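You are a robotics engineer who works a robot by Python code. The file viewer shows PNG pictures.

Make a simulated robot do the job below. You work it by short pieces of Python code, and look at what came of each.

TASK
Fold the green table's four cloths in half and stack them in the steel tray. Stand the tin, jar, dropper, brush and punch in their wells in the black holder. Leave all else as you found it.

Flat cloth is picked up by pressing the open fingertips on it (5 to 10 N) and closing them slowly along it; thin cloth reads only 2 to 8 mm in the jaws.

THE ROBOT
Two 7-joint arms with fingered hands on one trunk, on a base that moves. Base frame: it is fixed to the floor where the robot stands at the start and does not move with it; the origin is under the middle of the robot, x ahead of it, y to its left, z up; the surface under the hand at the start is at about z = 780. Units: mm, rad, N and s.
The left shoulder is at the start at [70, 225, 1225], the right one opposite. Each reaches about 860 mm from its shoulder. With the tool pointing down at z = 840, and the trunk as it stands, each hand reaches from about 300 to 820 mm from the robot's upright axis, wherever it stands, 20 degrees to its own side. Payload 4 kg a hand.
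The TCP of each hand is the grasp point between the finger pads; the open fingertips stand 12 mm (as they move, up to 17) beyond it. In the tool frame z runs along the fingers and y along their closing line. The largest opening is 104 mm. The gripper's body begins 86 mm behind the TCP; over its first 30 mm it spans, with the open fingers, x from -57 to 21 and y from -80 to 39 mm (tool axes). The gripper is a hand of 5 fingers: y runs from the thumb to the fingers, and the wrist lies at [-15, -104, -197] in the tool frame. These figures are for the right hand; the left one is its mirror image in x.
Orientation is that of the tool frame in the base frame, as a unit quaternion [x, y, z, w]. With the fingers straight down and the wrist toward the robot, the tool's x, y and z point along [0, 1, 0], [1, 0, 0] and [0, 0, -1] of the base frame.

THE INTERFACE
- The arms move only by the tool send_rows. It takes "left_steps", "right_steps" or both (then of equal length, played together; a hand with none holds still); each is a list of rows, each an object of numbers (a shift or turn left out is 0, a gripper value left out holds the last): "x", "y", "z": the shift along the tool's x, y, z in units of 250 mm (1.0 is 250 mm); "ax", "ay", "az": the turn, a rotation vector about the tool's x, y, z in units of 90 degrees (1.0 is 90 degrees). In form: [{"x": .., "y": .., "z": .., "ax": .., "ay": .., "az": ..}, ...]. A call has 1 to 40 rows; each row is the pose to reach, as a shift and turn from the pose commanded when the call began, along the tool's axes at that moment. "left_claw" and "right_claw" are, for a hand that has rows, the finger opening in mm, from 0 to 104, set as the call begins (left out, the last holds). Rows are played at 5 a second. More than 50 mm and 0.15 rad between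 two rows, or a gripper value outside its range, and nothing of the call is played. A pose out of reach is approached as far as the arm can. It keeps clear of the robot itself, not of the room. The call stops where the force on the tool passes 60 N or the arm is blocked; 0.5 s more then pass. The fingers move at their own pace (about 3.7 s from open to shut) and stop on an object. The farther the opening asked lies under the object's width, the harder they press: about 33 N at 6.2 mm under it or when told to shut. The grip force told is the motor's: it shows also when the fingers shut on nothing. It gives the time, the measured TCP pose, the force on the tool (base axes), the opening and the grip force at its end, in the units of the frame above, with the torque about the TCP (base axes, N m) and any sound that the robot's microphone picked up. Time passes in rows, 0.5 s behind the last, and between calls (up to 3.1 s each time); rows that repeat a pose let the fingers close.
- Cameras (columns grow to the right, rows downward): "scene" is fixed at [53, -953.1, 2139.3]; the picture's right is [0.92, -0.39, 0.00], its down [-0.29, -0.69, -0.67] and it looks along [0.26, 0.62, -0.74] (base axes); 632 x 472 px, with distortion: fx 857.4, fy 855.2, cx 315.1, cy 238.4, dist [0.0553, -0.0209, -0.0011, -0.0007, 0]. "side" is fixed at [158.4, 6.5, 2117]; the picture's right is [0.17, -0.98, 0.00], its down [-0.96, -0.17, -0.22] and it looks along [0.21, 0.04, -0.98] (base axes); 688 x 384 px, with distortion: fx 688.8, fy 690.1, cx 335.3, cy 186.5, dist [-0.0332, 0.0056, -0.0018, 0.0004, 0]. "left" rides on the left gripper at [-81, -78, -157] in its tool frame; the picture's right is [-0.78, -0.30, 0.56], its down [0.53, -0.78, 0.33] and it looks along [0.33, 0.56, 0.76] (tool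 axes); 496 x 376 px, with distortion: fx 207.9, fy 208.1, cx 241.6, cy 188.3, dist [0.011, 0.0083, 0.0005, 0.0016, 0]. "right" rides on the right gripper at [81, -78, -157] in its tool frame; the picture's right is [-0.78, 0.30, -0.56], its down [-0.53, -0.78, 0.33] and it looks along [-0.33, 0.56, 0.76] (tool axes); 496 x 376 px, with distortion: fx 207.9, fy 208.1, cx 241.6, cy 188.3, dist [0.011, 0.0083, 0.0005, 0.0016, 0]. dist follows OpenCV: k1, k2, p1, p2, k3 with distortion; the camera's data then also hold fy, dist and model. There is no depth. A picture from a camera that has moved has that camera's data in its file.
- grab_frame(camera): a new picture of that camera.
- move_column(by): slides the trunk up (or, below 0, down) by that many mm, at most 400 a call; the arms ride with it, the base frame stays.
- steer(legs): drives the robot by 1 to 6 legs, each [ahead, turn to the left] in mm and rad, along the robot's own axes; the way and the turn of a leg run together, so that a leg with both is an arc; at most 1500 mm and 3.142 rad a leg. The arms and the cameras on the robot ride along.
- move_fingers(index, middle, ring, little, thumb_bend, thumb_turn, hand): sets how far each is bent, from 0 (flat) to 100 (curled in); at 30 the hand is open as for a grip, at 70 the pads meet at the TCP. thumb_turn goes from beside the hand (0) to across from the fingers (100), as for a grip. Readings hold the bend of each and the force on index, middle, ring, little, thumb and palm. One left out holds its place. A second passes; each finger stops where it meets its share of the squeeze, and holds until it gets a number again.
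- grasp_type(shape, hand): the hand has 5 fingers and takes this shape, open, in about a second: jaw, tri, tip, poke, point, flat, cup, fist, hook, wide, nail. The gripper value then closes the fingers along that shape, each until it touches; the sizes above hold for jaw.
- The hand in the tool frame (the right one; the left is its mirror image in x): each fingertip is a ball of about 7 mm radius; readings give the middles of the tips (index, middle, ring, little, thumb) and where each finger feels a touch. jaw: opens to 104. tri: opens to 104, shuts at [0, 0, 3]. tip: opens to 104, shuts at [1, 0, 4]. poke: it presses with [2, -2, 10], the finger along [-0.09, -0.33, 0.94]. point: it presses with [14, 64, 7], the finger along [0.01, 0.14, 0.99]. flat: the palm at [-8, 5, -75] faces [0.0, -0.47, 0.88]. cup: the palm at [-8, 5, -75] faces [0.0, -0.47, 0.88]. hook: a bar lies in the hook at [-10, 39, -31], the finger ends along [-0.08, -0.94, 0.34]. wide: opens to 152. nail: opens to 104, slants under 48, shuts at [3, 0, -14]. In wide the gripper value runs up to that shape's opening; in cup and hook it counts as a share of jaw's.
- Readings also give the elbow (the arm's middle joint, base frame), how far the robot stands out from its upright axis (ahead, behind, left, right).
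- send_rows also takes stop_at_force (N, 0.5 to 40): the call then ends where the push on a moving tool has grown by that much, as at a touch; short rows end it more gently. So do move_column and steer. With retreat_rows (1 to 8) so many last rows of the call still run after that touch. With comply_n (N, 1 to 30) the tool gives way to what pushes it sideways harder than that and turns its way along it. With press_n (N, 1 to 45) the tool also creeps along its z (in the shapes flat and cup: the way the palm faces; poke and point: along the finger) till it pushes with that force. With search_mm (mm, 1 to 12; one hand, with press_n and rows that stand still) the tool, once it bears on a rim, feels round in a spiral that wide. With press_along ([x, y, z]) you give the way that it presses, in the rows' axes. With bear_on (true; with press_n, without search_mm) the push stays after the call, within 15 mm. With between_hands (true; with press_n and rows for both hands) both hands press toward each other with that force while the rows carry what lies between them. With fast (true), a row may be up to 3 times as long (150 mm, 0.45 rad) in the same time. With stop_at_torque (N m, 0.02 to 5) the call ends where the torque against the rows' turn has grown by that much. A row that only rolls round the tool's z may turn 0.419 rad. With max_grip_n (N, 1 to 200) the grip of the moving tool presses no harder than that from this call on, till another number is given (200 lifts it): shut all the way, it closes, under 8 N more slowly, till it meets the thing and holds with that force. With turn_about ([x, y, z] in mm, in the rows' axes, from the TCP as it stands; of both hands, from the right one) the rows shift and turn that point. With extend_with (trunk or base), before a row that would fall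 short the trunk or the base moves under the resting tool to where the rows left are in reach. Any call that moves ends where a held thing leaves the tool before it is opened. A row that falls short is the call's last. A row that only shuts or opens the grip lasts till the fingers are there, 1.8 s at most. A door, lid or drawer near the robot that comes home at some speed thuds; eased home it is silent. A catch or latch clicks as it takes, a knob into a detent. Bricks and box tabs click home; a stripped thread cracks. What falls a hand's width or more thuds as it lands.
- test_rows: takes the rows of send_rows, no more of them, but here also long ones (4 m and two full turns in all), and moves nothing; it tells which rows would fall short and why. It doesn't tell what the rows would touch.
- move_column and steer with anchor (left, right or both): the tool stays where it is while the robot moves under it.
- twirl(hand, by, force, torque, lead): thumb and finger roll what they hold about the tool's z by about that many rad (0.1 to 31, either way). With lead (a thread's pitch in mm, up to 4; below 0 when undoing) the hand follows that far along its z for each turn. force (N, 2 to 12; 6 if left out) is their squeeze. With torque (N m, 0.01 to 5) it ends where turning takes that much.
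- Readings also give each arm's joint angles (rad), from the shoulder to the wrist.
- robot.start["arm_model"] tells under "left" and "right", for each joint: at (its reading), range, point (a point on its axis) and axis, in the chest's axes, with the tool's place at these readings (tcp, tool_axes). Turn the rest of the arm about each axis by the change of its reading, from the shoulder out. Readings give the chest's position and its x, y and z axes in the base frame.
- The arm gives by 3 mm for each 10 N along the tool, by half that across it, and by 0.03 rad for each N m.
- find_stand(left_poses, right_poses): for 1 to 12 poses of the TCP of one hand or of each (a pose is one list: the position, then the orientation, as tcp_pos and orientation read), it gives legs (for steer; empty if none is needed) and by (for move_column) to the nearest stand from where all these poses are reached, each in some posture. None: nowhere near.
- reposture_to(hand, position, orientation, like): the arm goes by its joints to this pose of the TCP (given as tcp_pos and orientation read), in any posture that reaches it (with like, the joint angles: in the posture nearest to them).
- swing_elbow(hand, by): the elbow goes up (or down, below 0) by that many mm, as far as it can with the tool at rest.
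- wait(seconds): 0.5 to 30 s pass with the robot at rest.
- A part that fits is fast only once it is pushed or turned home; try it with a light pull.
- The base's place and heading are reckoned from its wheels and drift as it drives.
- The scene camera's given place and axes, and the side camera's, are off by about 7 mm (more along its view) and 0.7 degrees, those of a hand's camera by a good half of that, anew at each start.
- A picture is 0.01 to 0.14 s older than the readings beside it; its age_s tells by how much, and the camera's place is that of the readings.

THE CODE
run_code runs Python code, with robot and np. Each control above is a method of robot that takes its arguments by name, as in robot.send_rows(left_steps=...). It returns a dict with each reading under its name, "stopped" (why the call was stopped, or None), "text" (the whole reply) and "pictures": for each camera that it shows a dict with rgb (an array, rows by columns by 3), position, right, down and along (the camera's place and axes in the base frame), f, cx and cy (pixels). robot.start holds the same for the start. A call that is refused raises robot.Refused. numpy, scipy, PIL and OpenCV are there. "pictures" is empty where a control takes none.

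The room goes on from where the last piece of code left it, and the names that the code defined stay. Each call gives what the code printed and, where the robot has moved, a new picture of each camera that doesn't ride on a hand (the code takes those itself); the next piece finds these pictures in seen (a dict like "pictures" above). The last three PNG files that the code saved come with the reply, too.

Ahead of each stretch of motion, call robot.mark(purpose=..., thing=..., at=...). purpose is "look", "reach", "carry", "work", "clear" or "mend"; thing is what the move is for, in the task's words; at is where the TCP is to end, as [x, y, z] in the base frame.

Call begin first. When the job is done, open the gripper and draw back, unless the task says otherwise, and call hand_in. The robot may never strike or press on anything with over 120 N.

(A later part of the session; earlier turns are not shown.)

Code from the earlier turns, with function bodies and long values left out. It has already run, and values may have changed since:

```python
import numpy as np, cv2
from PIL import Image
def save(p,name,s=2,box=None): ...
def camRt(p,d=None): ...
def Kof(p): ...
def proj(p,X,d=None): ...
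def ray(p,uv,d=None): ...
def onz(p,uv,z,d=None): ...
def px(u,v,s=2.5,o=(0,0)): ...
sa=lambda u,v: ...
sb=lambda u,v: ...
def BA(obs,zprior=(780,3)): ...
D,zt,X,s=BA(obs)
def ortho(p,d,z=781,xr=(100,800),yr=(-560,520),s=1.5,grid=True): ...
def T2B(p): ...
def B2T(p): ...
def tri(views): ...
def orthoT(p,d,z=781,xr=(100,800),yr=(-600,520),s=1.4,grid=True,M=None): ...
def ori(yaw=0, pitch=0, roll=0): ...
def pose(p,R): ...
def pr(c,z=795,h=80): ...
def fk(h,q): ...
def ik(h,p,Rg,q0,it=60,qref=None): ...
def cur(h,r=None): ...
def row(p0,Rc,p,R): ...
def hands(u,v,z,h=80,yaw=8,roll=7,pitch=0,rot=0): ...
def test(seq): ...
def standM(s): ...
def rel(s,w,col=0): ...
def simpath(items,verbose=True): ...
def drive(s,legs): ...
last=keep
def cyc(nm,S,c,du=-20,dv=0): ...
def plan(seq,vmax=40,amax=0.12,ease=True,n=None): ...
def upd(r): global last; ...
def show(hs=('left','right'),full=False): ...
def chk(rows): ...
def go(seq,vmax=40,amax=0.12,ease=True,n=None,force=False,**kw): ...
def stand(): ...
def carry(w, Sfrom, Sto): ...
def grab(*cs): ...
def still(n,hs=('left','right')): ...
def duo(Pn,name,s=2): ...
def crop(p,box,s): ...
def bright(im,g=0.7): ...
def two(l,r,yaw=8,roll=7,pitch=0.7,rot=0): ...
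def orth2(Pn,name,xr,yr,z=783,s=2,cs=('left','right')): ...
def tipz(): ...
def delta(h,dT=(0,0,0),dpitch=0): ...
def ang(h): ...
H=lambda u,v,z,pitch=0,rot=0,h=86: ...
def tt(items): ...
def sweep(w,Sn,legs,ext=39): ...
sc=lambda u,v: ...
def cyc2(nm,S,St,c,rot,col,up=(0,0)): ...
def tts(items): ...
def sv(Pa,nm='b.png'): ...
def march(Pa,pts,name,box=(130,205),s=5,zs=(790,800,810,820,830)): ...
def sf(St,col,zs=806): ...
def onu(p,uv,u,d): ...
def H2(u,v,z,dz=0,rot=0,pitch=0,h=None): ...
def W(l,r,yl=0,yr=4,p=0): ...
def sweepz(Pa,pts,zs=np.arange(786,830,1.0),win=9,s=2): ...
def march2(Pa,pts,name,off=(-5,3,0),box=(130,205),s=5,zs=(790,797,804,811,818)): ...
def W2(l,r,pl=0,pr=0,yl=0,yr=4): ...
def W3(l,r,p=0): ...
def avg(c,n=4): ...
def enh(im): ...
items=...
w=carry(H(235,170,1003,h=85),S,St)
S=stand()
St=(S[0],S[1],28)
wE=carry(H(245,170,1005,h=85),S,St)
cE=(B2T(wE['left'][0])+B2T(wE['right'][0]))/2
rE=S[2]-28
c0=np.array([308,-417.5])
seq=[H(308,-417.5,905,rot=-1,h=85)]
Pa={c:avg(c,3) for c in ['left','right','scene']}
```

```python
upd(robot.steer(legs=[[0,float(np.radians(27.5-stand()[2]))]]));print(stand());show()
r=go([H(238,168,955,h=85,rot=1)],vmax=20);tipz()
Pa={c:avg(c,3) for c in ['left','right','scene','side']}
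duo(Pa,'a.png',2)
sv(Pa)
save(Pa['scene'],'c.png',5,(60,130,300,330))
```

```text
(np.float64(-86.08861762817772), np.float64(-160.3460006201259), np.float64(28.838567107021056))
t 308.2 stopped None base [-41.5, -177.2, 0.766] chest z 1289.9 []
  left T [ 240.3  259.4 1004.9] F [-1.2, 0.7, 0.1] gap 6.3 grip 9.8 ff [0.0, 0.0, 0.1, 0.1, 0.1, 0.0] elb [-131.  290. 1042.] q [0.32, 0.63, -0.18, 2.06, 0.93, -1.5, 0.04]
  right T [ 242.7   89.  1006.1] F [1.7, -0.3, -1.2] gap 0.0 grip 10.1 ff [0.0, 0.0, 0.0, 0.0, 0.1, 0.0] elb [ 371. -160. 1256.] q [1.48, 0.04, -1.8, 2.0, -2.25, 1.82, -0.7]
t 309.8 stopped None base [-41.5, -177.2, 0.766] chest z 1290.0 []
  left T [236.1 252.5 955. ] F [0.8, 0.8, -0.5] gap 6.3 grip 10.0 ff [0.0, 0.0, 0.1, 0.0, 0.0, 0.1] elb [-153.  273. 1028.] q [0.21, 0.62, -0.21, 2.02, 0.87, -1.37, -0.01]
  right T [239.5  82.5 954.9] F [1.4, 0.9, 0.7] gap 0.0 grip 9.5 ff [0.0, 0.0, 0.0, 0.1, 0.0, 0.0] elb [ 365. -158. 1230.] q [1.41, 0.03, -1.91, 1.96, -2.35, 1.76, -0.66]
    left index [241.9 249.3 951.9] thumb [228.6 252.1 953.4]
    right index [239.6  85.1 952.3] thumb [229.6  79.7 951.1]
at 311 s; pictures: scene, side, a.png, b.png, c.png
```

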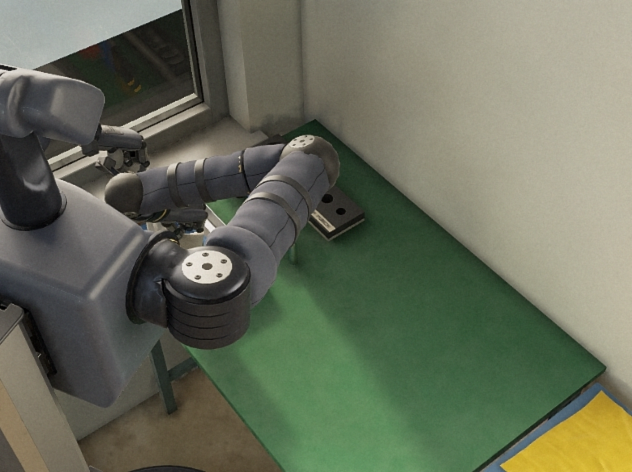

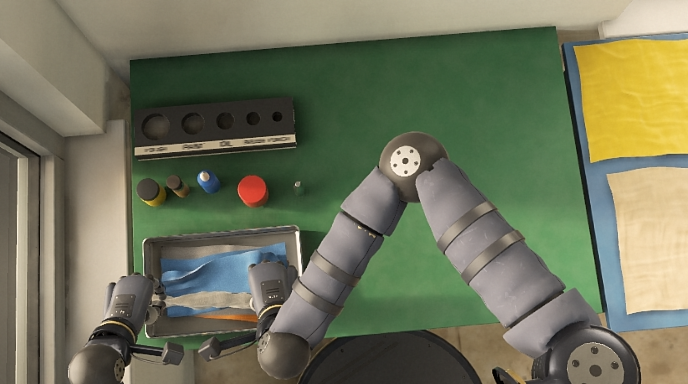

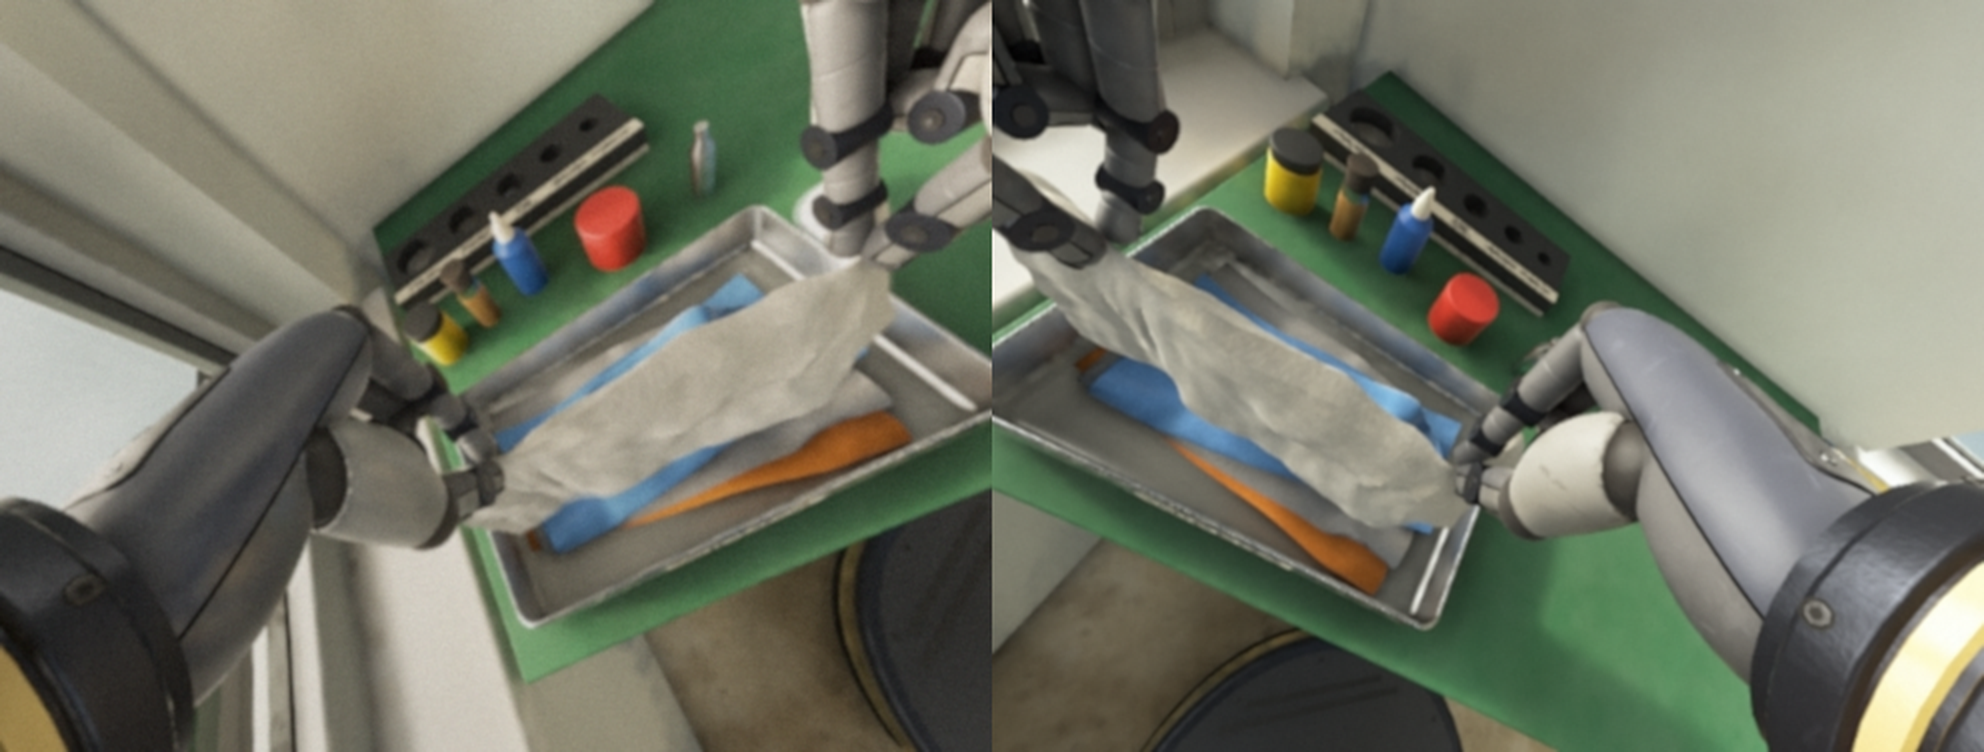

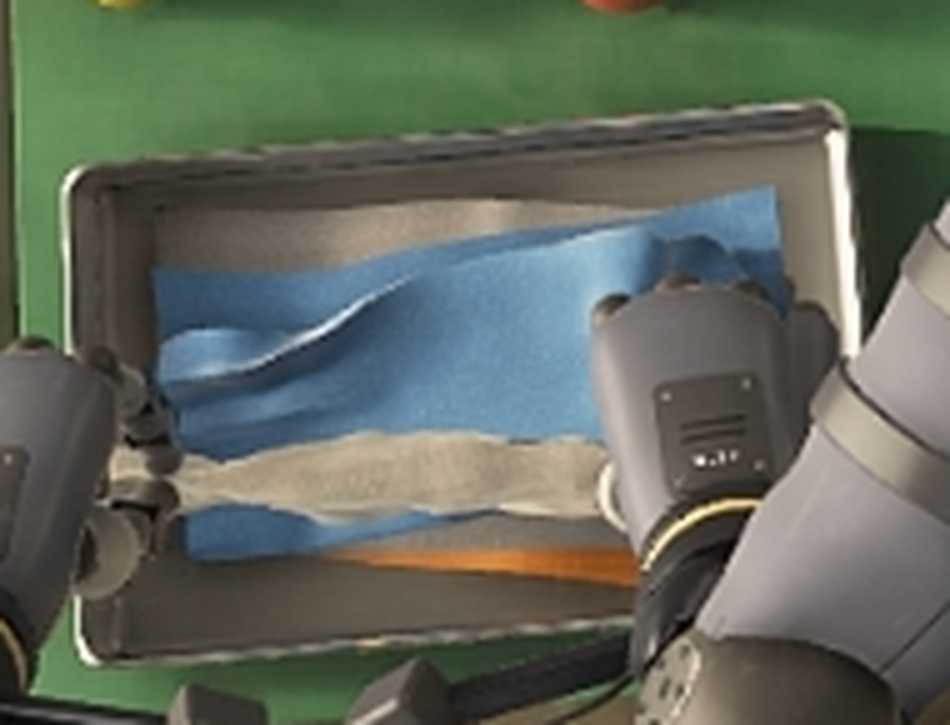

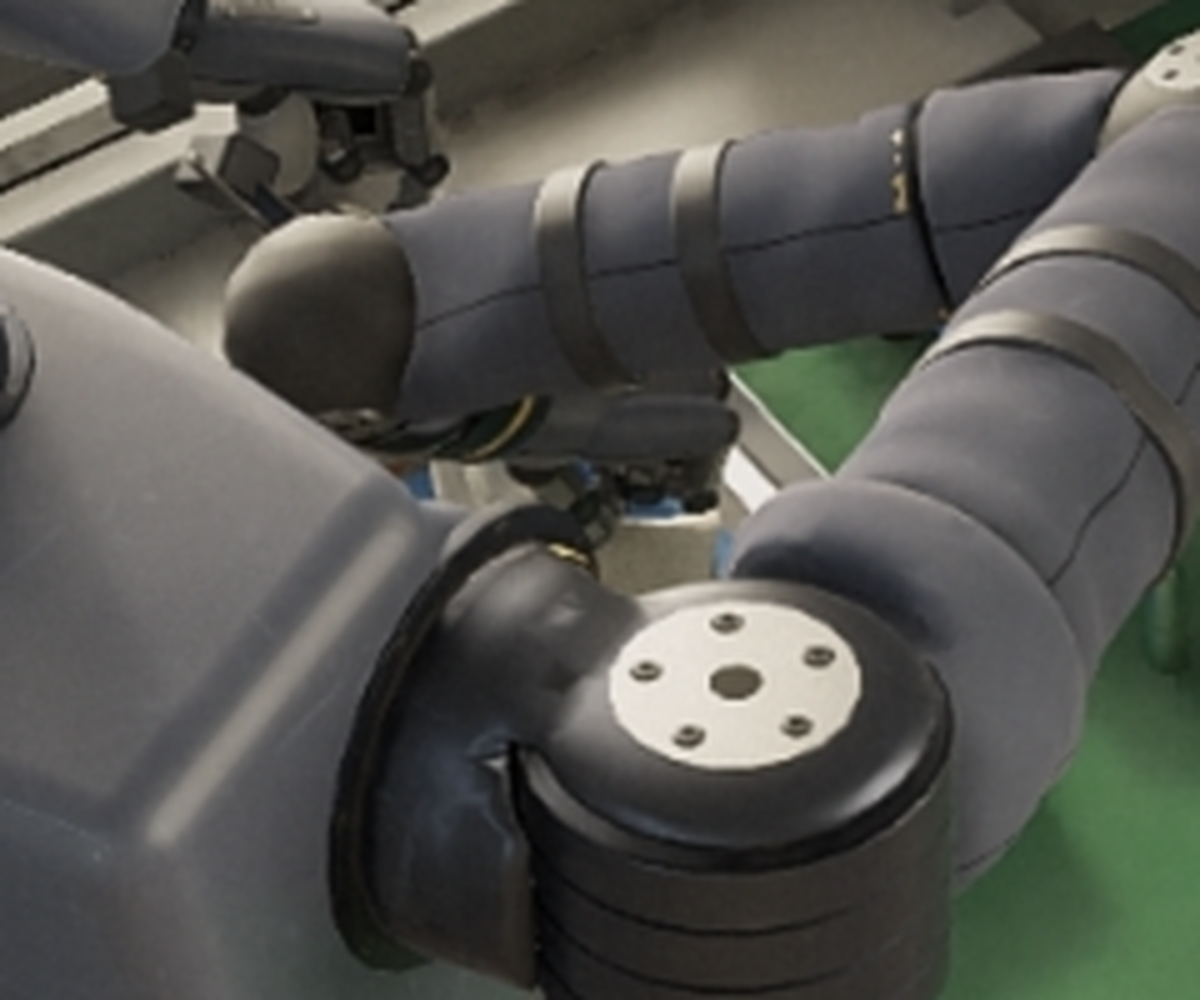

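```python
L=[(890,325),(813,405),(670,447),(598,497),(525,535)];Rr=[(1440,528),(1375,527),(1290,462),(1183,400),(1100,345)]
for l,rr in zip(L,Rr):
    X,res=tri([(Pa['left'],np.array(l)/2,D['left']),(Pa['right'],(np.array(rr)-[992,0])/2,D['right'])]);print(B2T(X).round(1),res)
orth2(Pa,'a.png',(160,390),(0,340),z=818,s=2.3)
orth2(Pa,'b.png',(160,390),(0,340),z=798,s=2.3)
```

```text
[229.8  54.  862. ] [[0.6, 0.5], [0.2, -0.5]]
[233.8  71.6 758.3] [[0.7, 0.7], [0.4, -0.8]]
[269.9 163.6 680.2] [[3.0, 2.5], [1.2, -3.5]]
[233.9 234.5 806.9] [[0.1, 0.1], [0.1, -0.1]]
[244.1 307.1 776.5] [[-0.6, -1.4], [-1.4, 1.2]]
at 311 s; pictures: a.png, b.png
```

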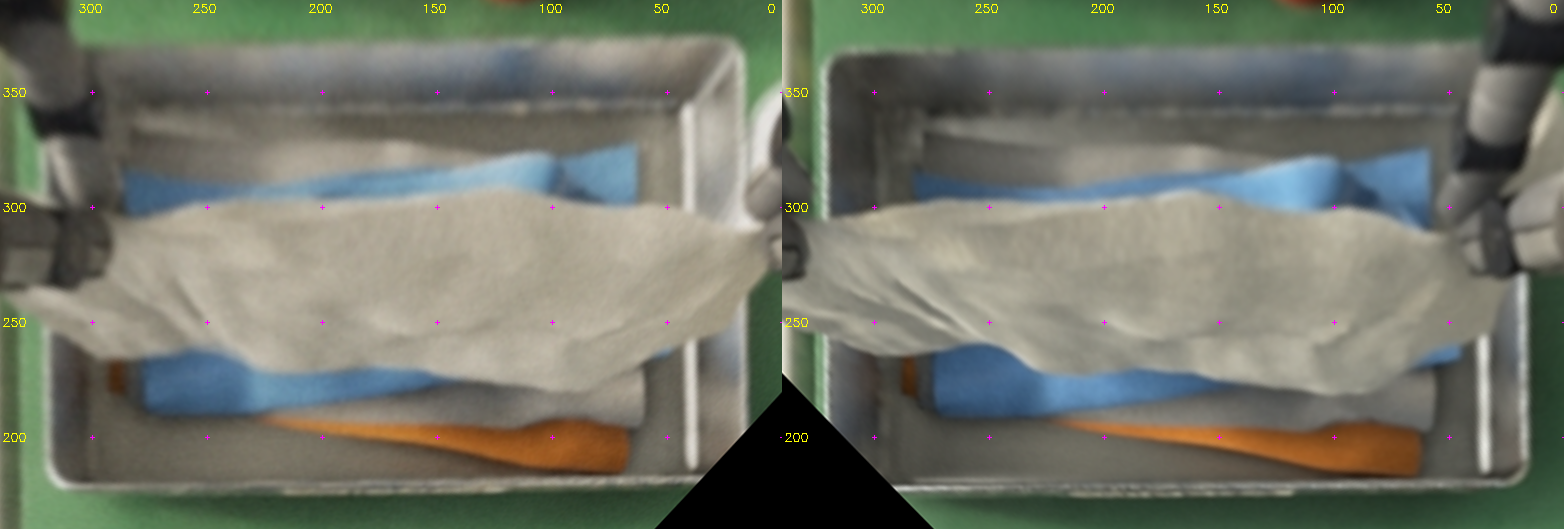

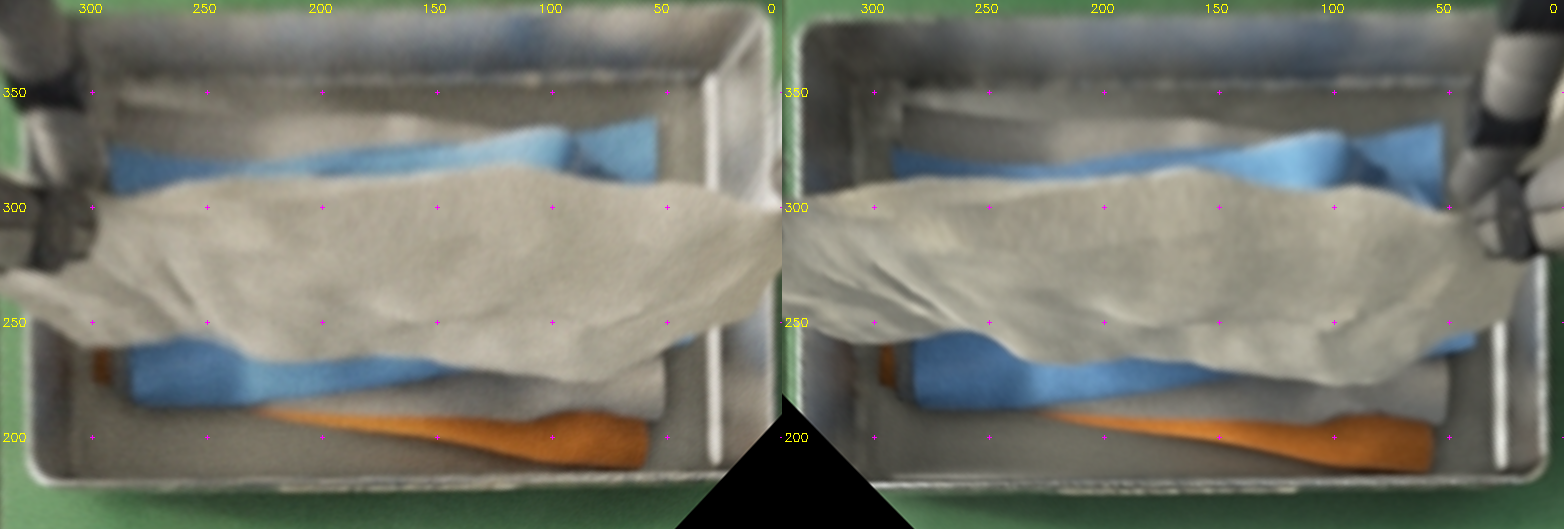

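```python
seq=[H(222,167,945,h=85,rot=1),H(220,167,938,h=85,rot=1),H(233,167,917,h=85,rot=1),H(262,167,888,pitch=-3,h=85,rot=1)]
r=go(seq,vmax=11,amax=0.06);tipz()
Pa={c:avg(c,3) for c in ['left','right','side']}
duo(Pa,'a.png',2)
orth2(Pa,'b.png',(160,390),(0,340),z=800,s=2.3)
sv(Pa,'c.png')
```

```text
t 313.4 stopped None base [-41.5, -177.2, 0.766] chest z 1289.9 []
  left T [260.9 252.9 887.6] F [0.2, 0.1, 1.0] gap 6.3 grip 10.1 ff [0.1, 0.1, 0.0, 0.0, 0.1, 0.0] elb [-131.  257. 1016.] q [0.24, 0.53, -0.32, 1.82, 0.77, -1.28, -0.08]
  right T [263.5  82.7 888.2] F [0.7, -0.2, 0.5] gap 0.0 grip 10.3 ff [0.1, 0.0, 0.0, 0.0, 0.0, 0.0] elb [ 367. -174. 1203.] q [1.33, 0.07, -2.01, 1.83, -2.44, 1.57, -0.68]
    left index [266.6 249.8 884.1] thumb [253.4 252.5 886.4]
    right index [263.4  85.3 885.6] thumb [253.4  80.  884.9]
at 314 s; pictures: scene, side, a.png, b.png, c.png
```

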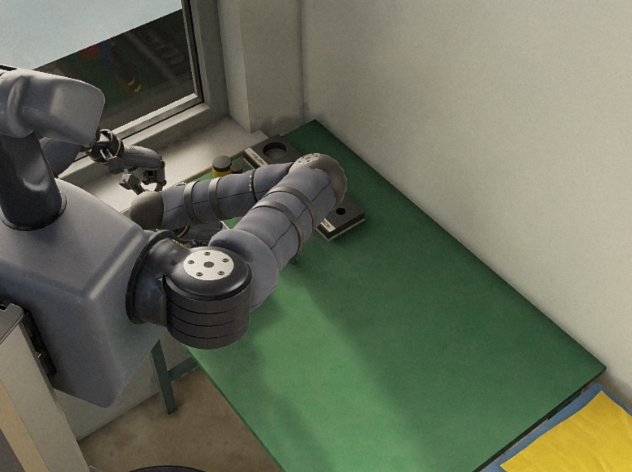

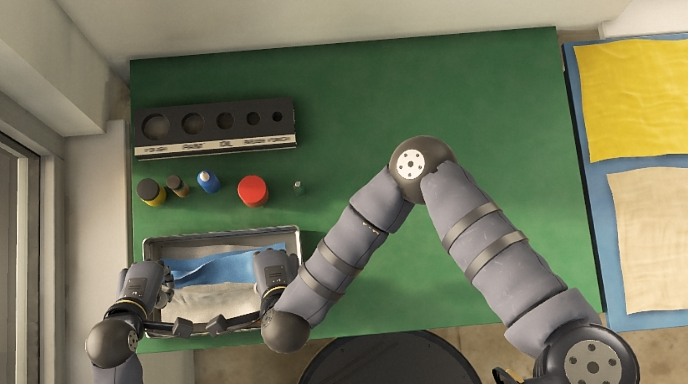

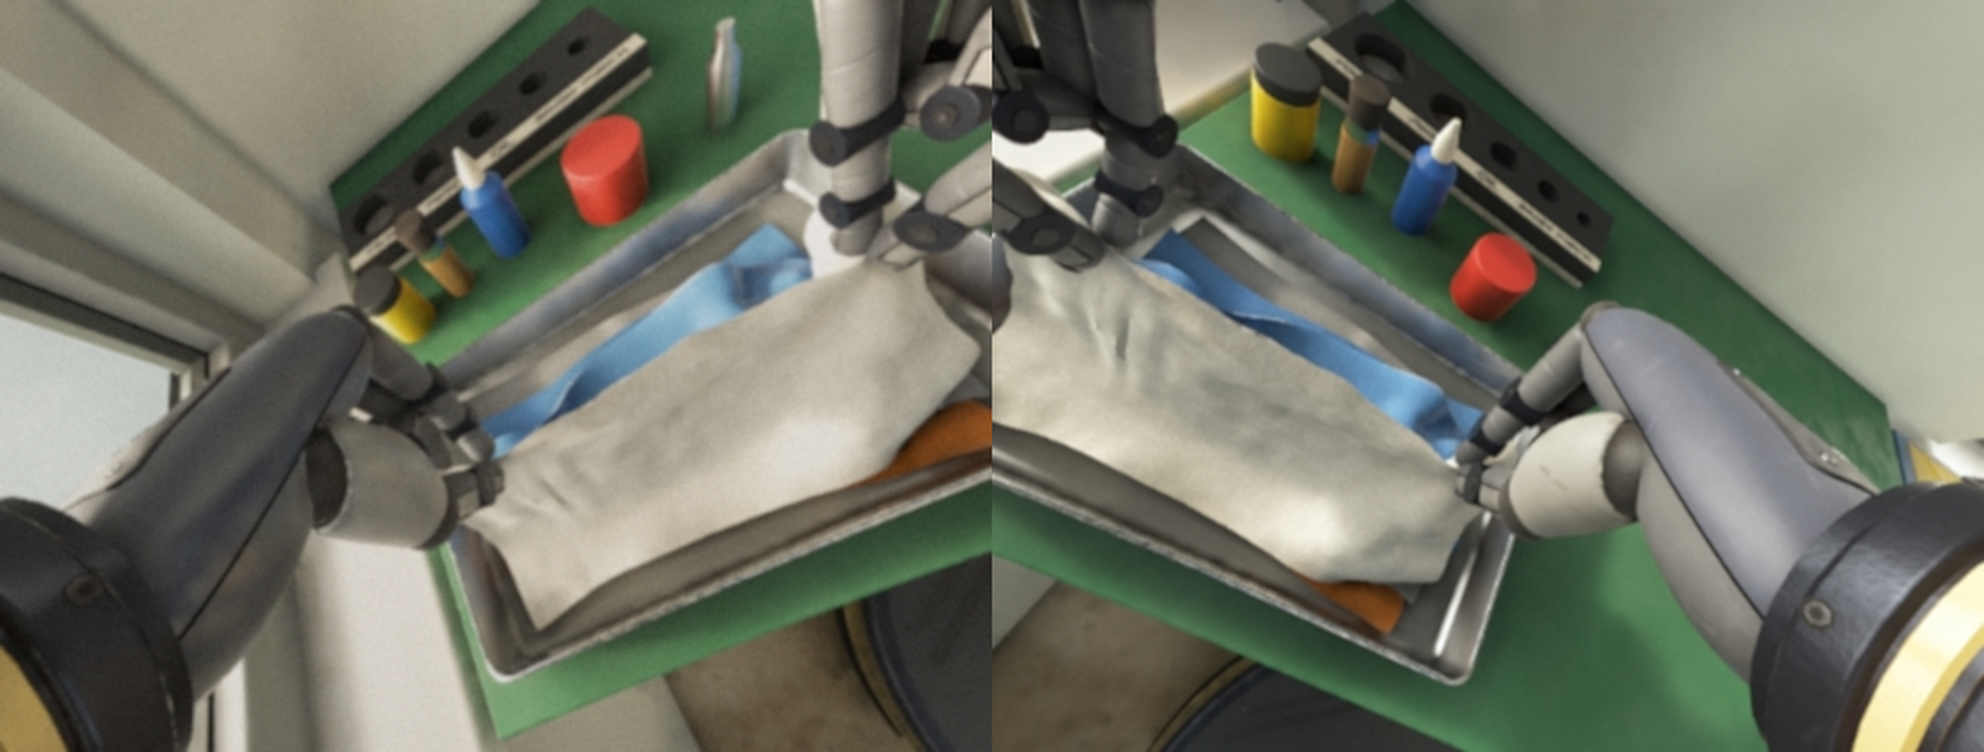

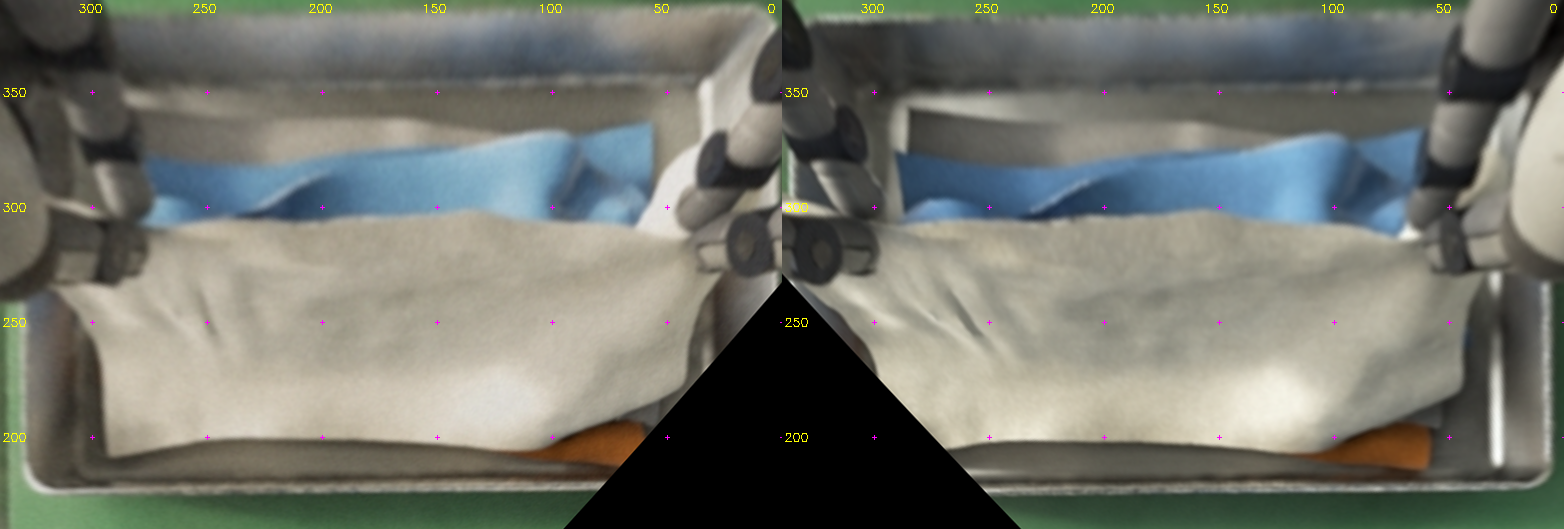

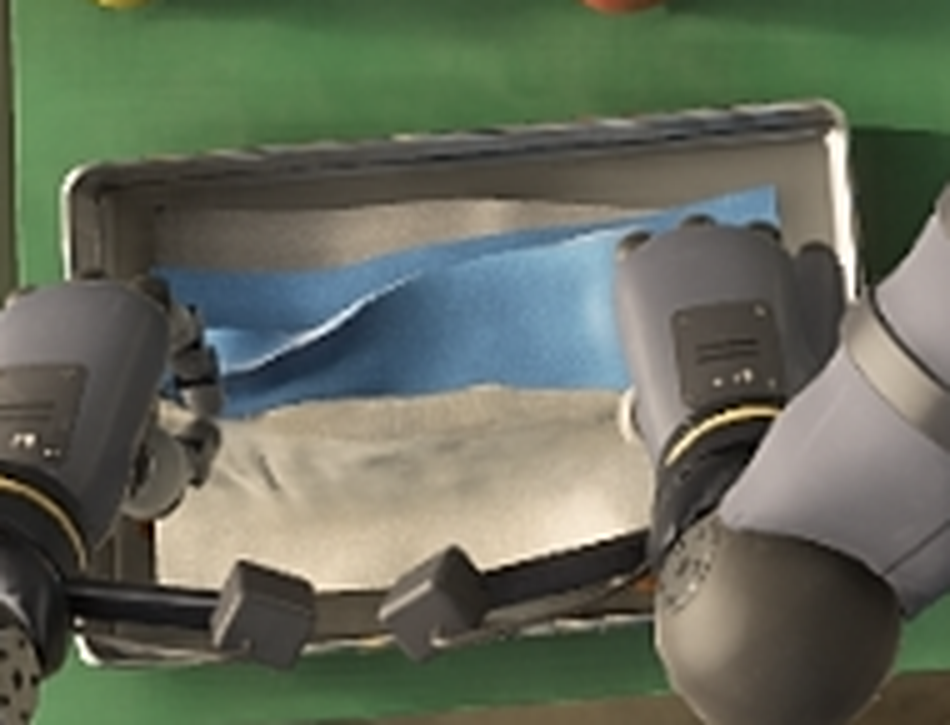

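```python
seq=[H(296,167,866,pitch=-6,h=85,rot=1),H(322,167,846,pitch=-9,h=85,rot=1)]
r=go(seq,vmax=11,amax=0.06);tipz()
Pa={c:avg(c,3) for c in ['left','right','side']}
duo(Pa,'a.png',2)
orth2(Pa,'b.png',(160,390),(0,340),z=800,s=2.3)
sv(Pa,'c.png')
```

```text
t 316.1 stopped None base [-41.5, -177.2, 0.766] chest z 1290.0 []
  left T [320.6 251.8 846.7] F [0.3, -0.4, 1.6] gap 6.3 grip 10.2 ff [0.1, 0.0, 0.0, 0.1, 0.1, 0.1] elb [ -56.  245. 1018.] q [0.44, 0.39, -0.44, 1.49, 0.7, -1.27, -0.12]
  right T [323.1  81.9 845.5] F [0.0, 1.4, 0.6] gap 0.0 grip 10.0 ff [0.0, 0.0, 0.0, 0.0, 0.0, 0.0] elb [ 381. -208. 1196.] q [1.31, 0.18, -2.02, 1.66, -2.41, 1.3, -0.87]
    left index [325.9 248.7 842.7] thumb [313.  251.4 846.2]
    right index [322.7  84.4 842.9] thumb [312.7  79.1 843.4]
at 316 s; pictures: scene, side, a.png, b.png, c.png
```

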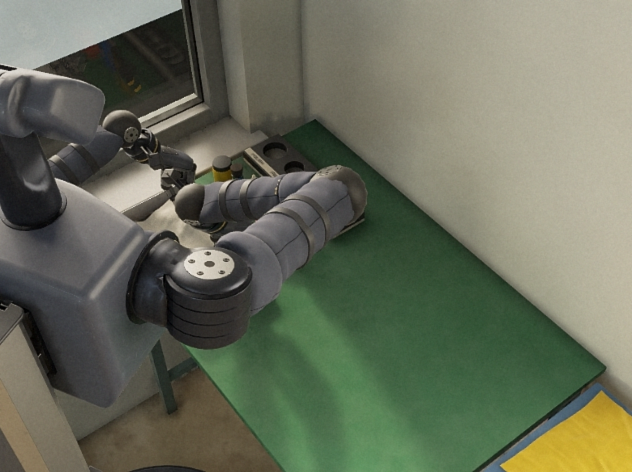

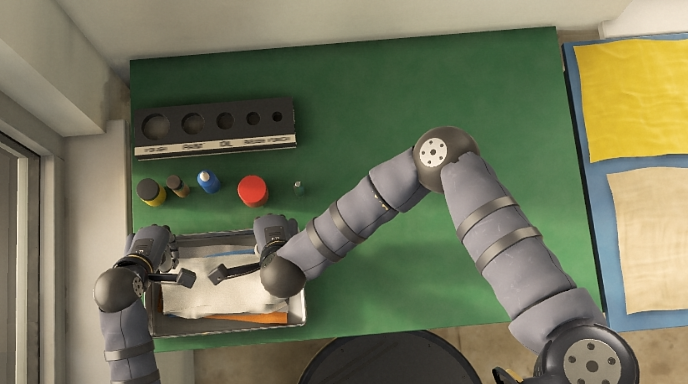

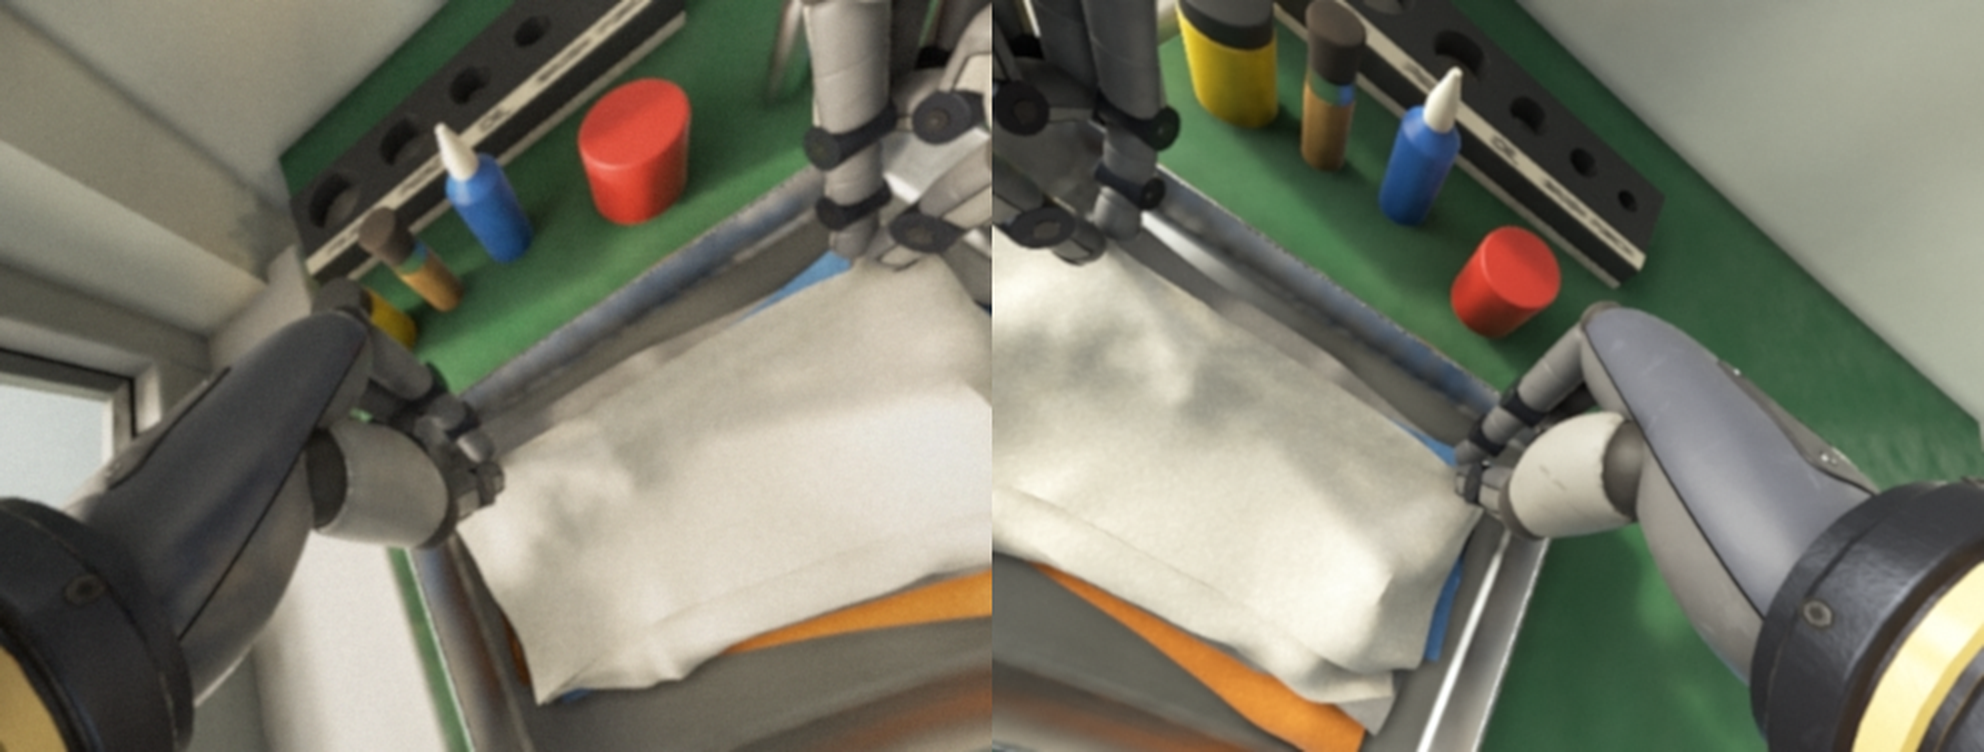

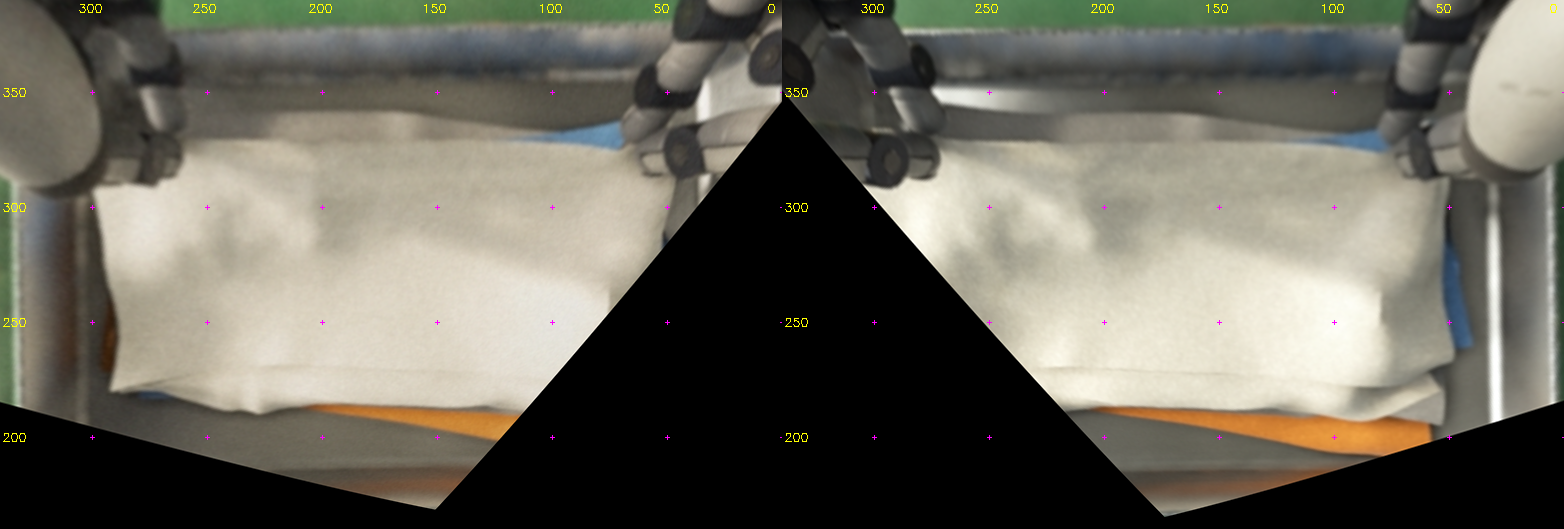

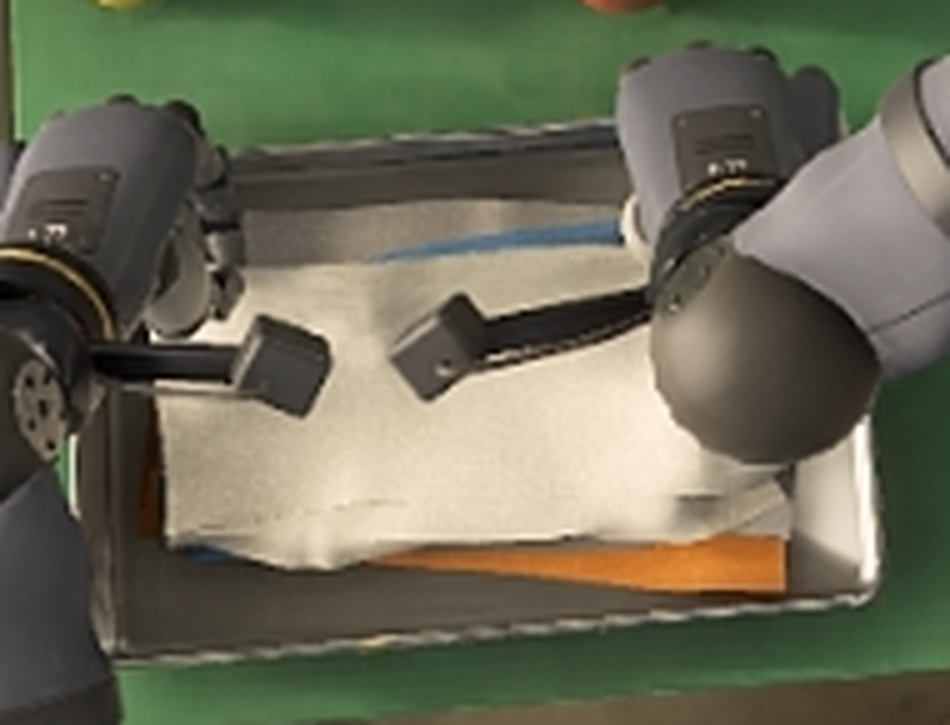

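```python
r=go([H(327,167,825,pitch=-11,h=85,rot=1)],vmax=10,amax=0.06);tipz()
robot.mark(purpose='clear',thing='white cloth',at=[float(x) for x in H(322,167,890)['right'][0]])
r=upd(robot.send_rows(**still(5),left_claw=24,right_claw=24));show();tipz()
Pa={c:avg(c,3) for c in ['left','right','side']}
duo(Pa,'a.png',2)
orth2(Pa,'b.png',(160,390),(0,340),z=803,s=2.3)
```

```text
t 317.3 stopped None base [-41.5, -177.2, 0.766] chest z 1290.0 []
  left T [325.1 252.3 824.4] F [0.5, 0.2, 2.1] gap 6.3 grip 10.6 ff [0.0, 0.0, 0.0, 0.0, 0.0, 0.0] elb [ -45.  240. 1019.] q [0.46, 0.36, -0.47, 1.39, 0.68, -1.25, -0.14]
  right T [328.9  81.8 825.3] F [-0.4, 0.9, 0.2] gap 0.0 grip 9.7 ff [0.0, 0.0, 0.0, 0.0, 0.0, 0.0] elb [ 377. -210. 1185.] q [1.27, 0.18, -2.03, 1.59, -2.4, 1.23, -0.9]
    left index [330.3 249.3 820.1] thumb [317.5 251.9 824.2]
    right index [328.4  84.3 822.7] thumb [318.5  79.  823.5]
t 319.0 stopped None base [-41.5, -177.2, 0.766] chest z 1289.9 []
  left T [325.  252.4 824.6] F [0.4, 0.3, 2.2] gap 24.8 grip 0.1 ff [0.0, 0.0, 0.0, 0.1, 0.1, 0.1] elb [ -45.  240. 1019.] q [0.46, 0.36, -0.46, 1.4, 0.68, -1.25, -0.14]
  right T [328.9  81.9 825.2] F [-0.1, 0.7, 0.3] gap 24.1 grip 0.2 ff [0.0, 0.0, 0.0, 0.0, 0.1, 0.0] elb [ 378. -209. 1185.] q [1.27, 0.18, -2.03, 1.59, -2.4, 1.23, -0.9]
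    left index [342.8 251.2 817.1] thumb [304.8 253.  825.5]
    right index [347.   83.8 817.8] thumb [308.3  81.5 825.4]
at 319 s; pictures: scene, side, a.png, b.png
```

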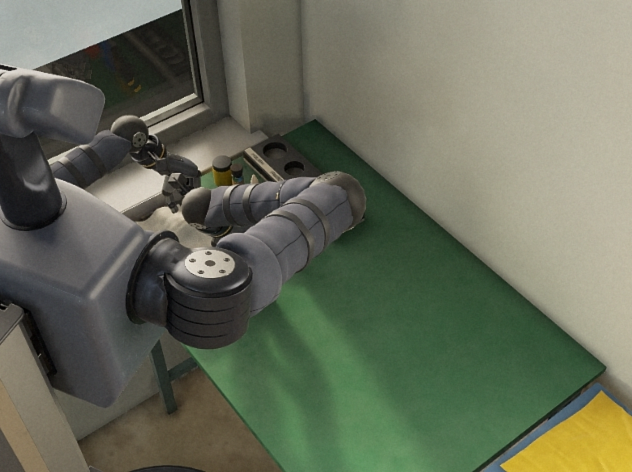

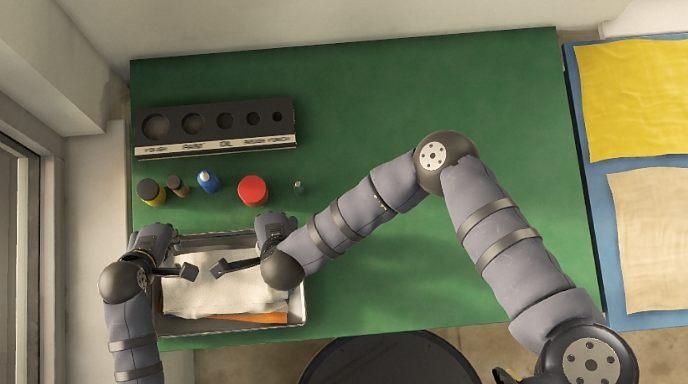

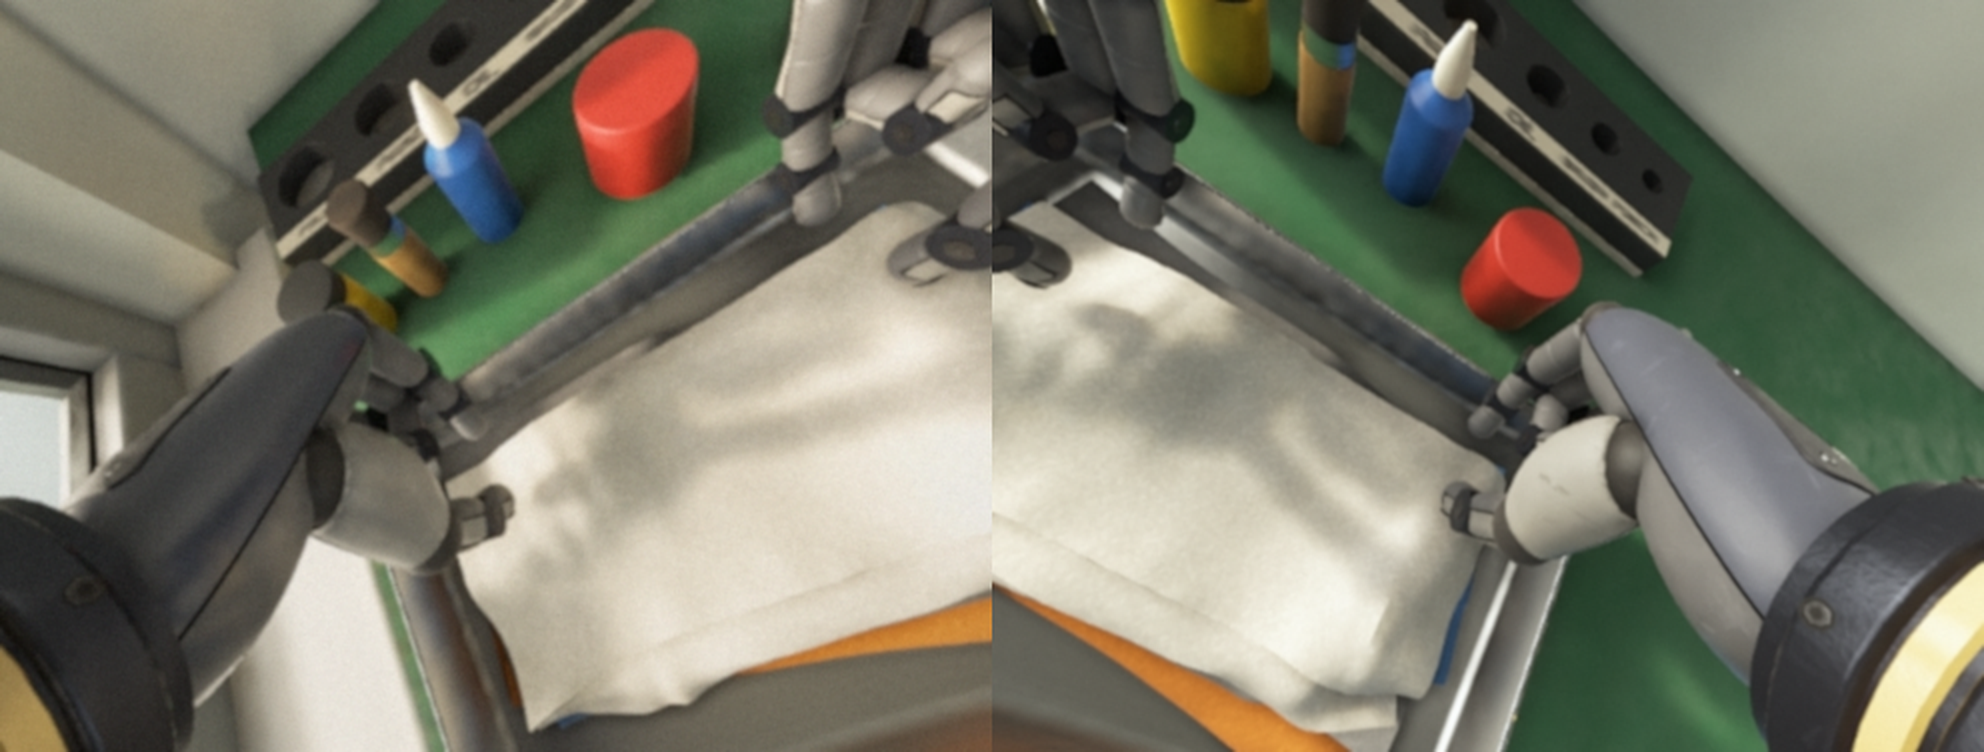

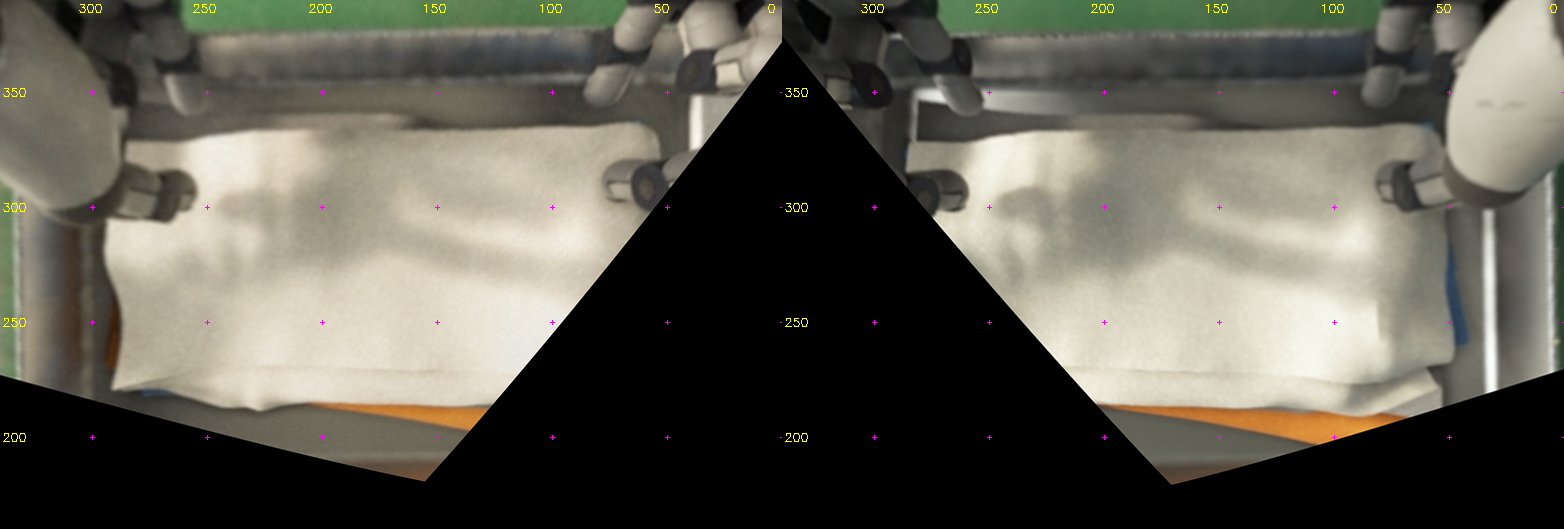

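```python
Q0={c:avg(c,12) for c in ['left','right']}
a=crop(Q0['left'],(120,0,370,180),4); b=crop(Q0['right'],(70,0,360,180),4)
Image.fromarray(a).save('a.png');Image.fromarray(b).save('b.png')
print({k:v for k,v in last.items() if 'stand' in k or 'out' in k or 'chest' in k})
print(D)
```

```text
{'stands out': [630.0, 270.0, 410.0, 340.0], 'chest position': [-39.7, -175.5, 1289.9], 'chest axes': [[0.7228, 0.691, -0.0002], [-0.691, 0.7228, -0.0001], [0.0001, 0.0002, 1.0]], "left joints allow a turn about the tool's z of": [1.222, -2.443], "right joints allow a turn about the tool's z of": [2.094, -2.269], 'right hand out of reach, approached as far as the arm can': 'row 2 (row 2: joint 3, 5 at its end (1 is at the shoulder); short by 2.0 mm and 0.0 rad)'}
{'scene': array([-1.9,  0.8, -5.5, -0. , -0. , -0. ]), 'side': array([-0.4,  1.2, -2.8, -0. , -0. , -0. ]), 'left': array([ 2. , -1.8,  1.7,  0. , -0. ,  0. ]), 'right': array([-2.3, -1.2, -1.1,  0. , -0. , -0. ])}
at 319 s; pictures: a.png, b.png
```

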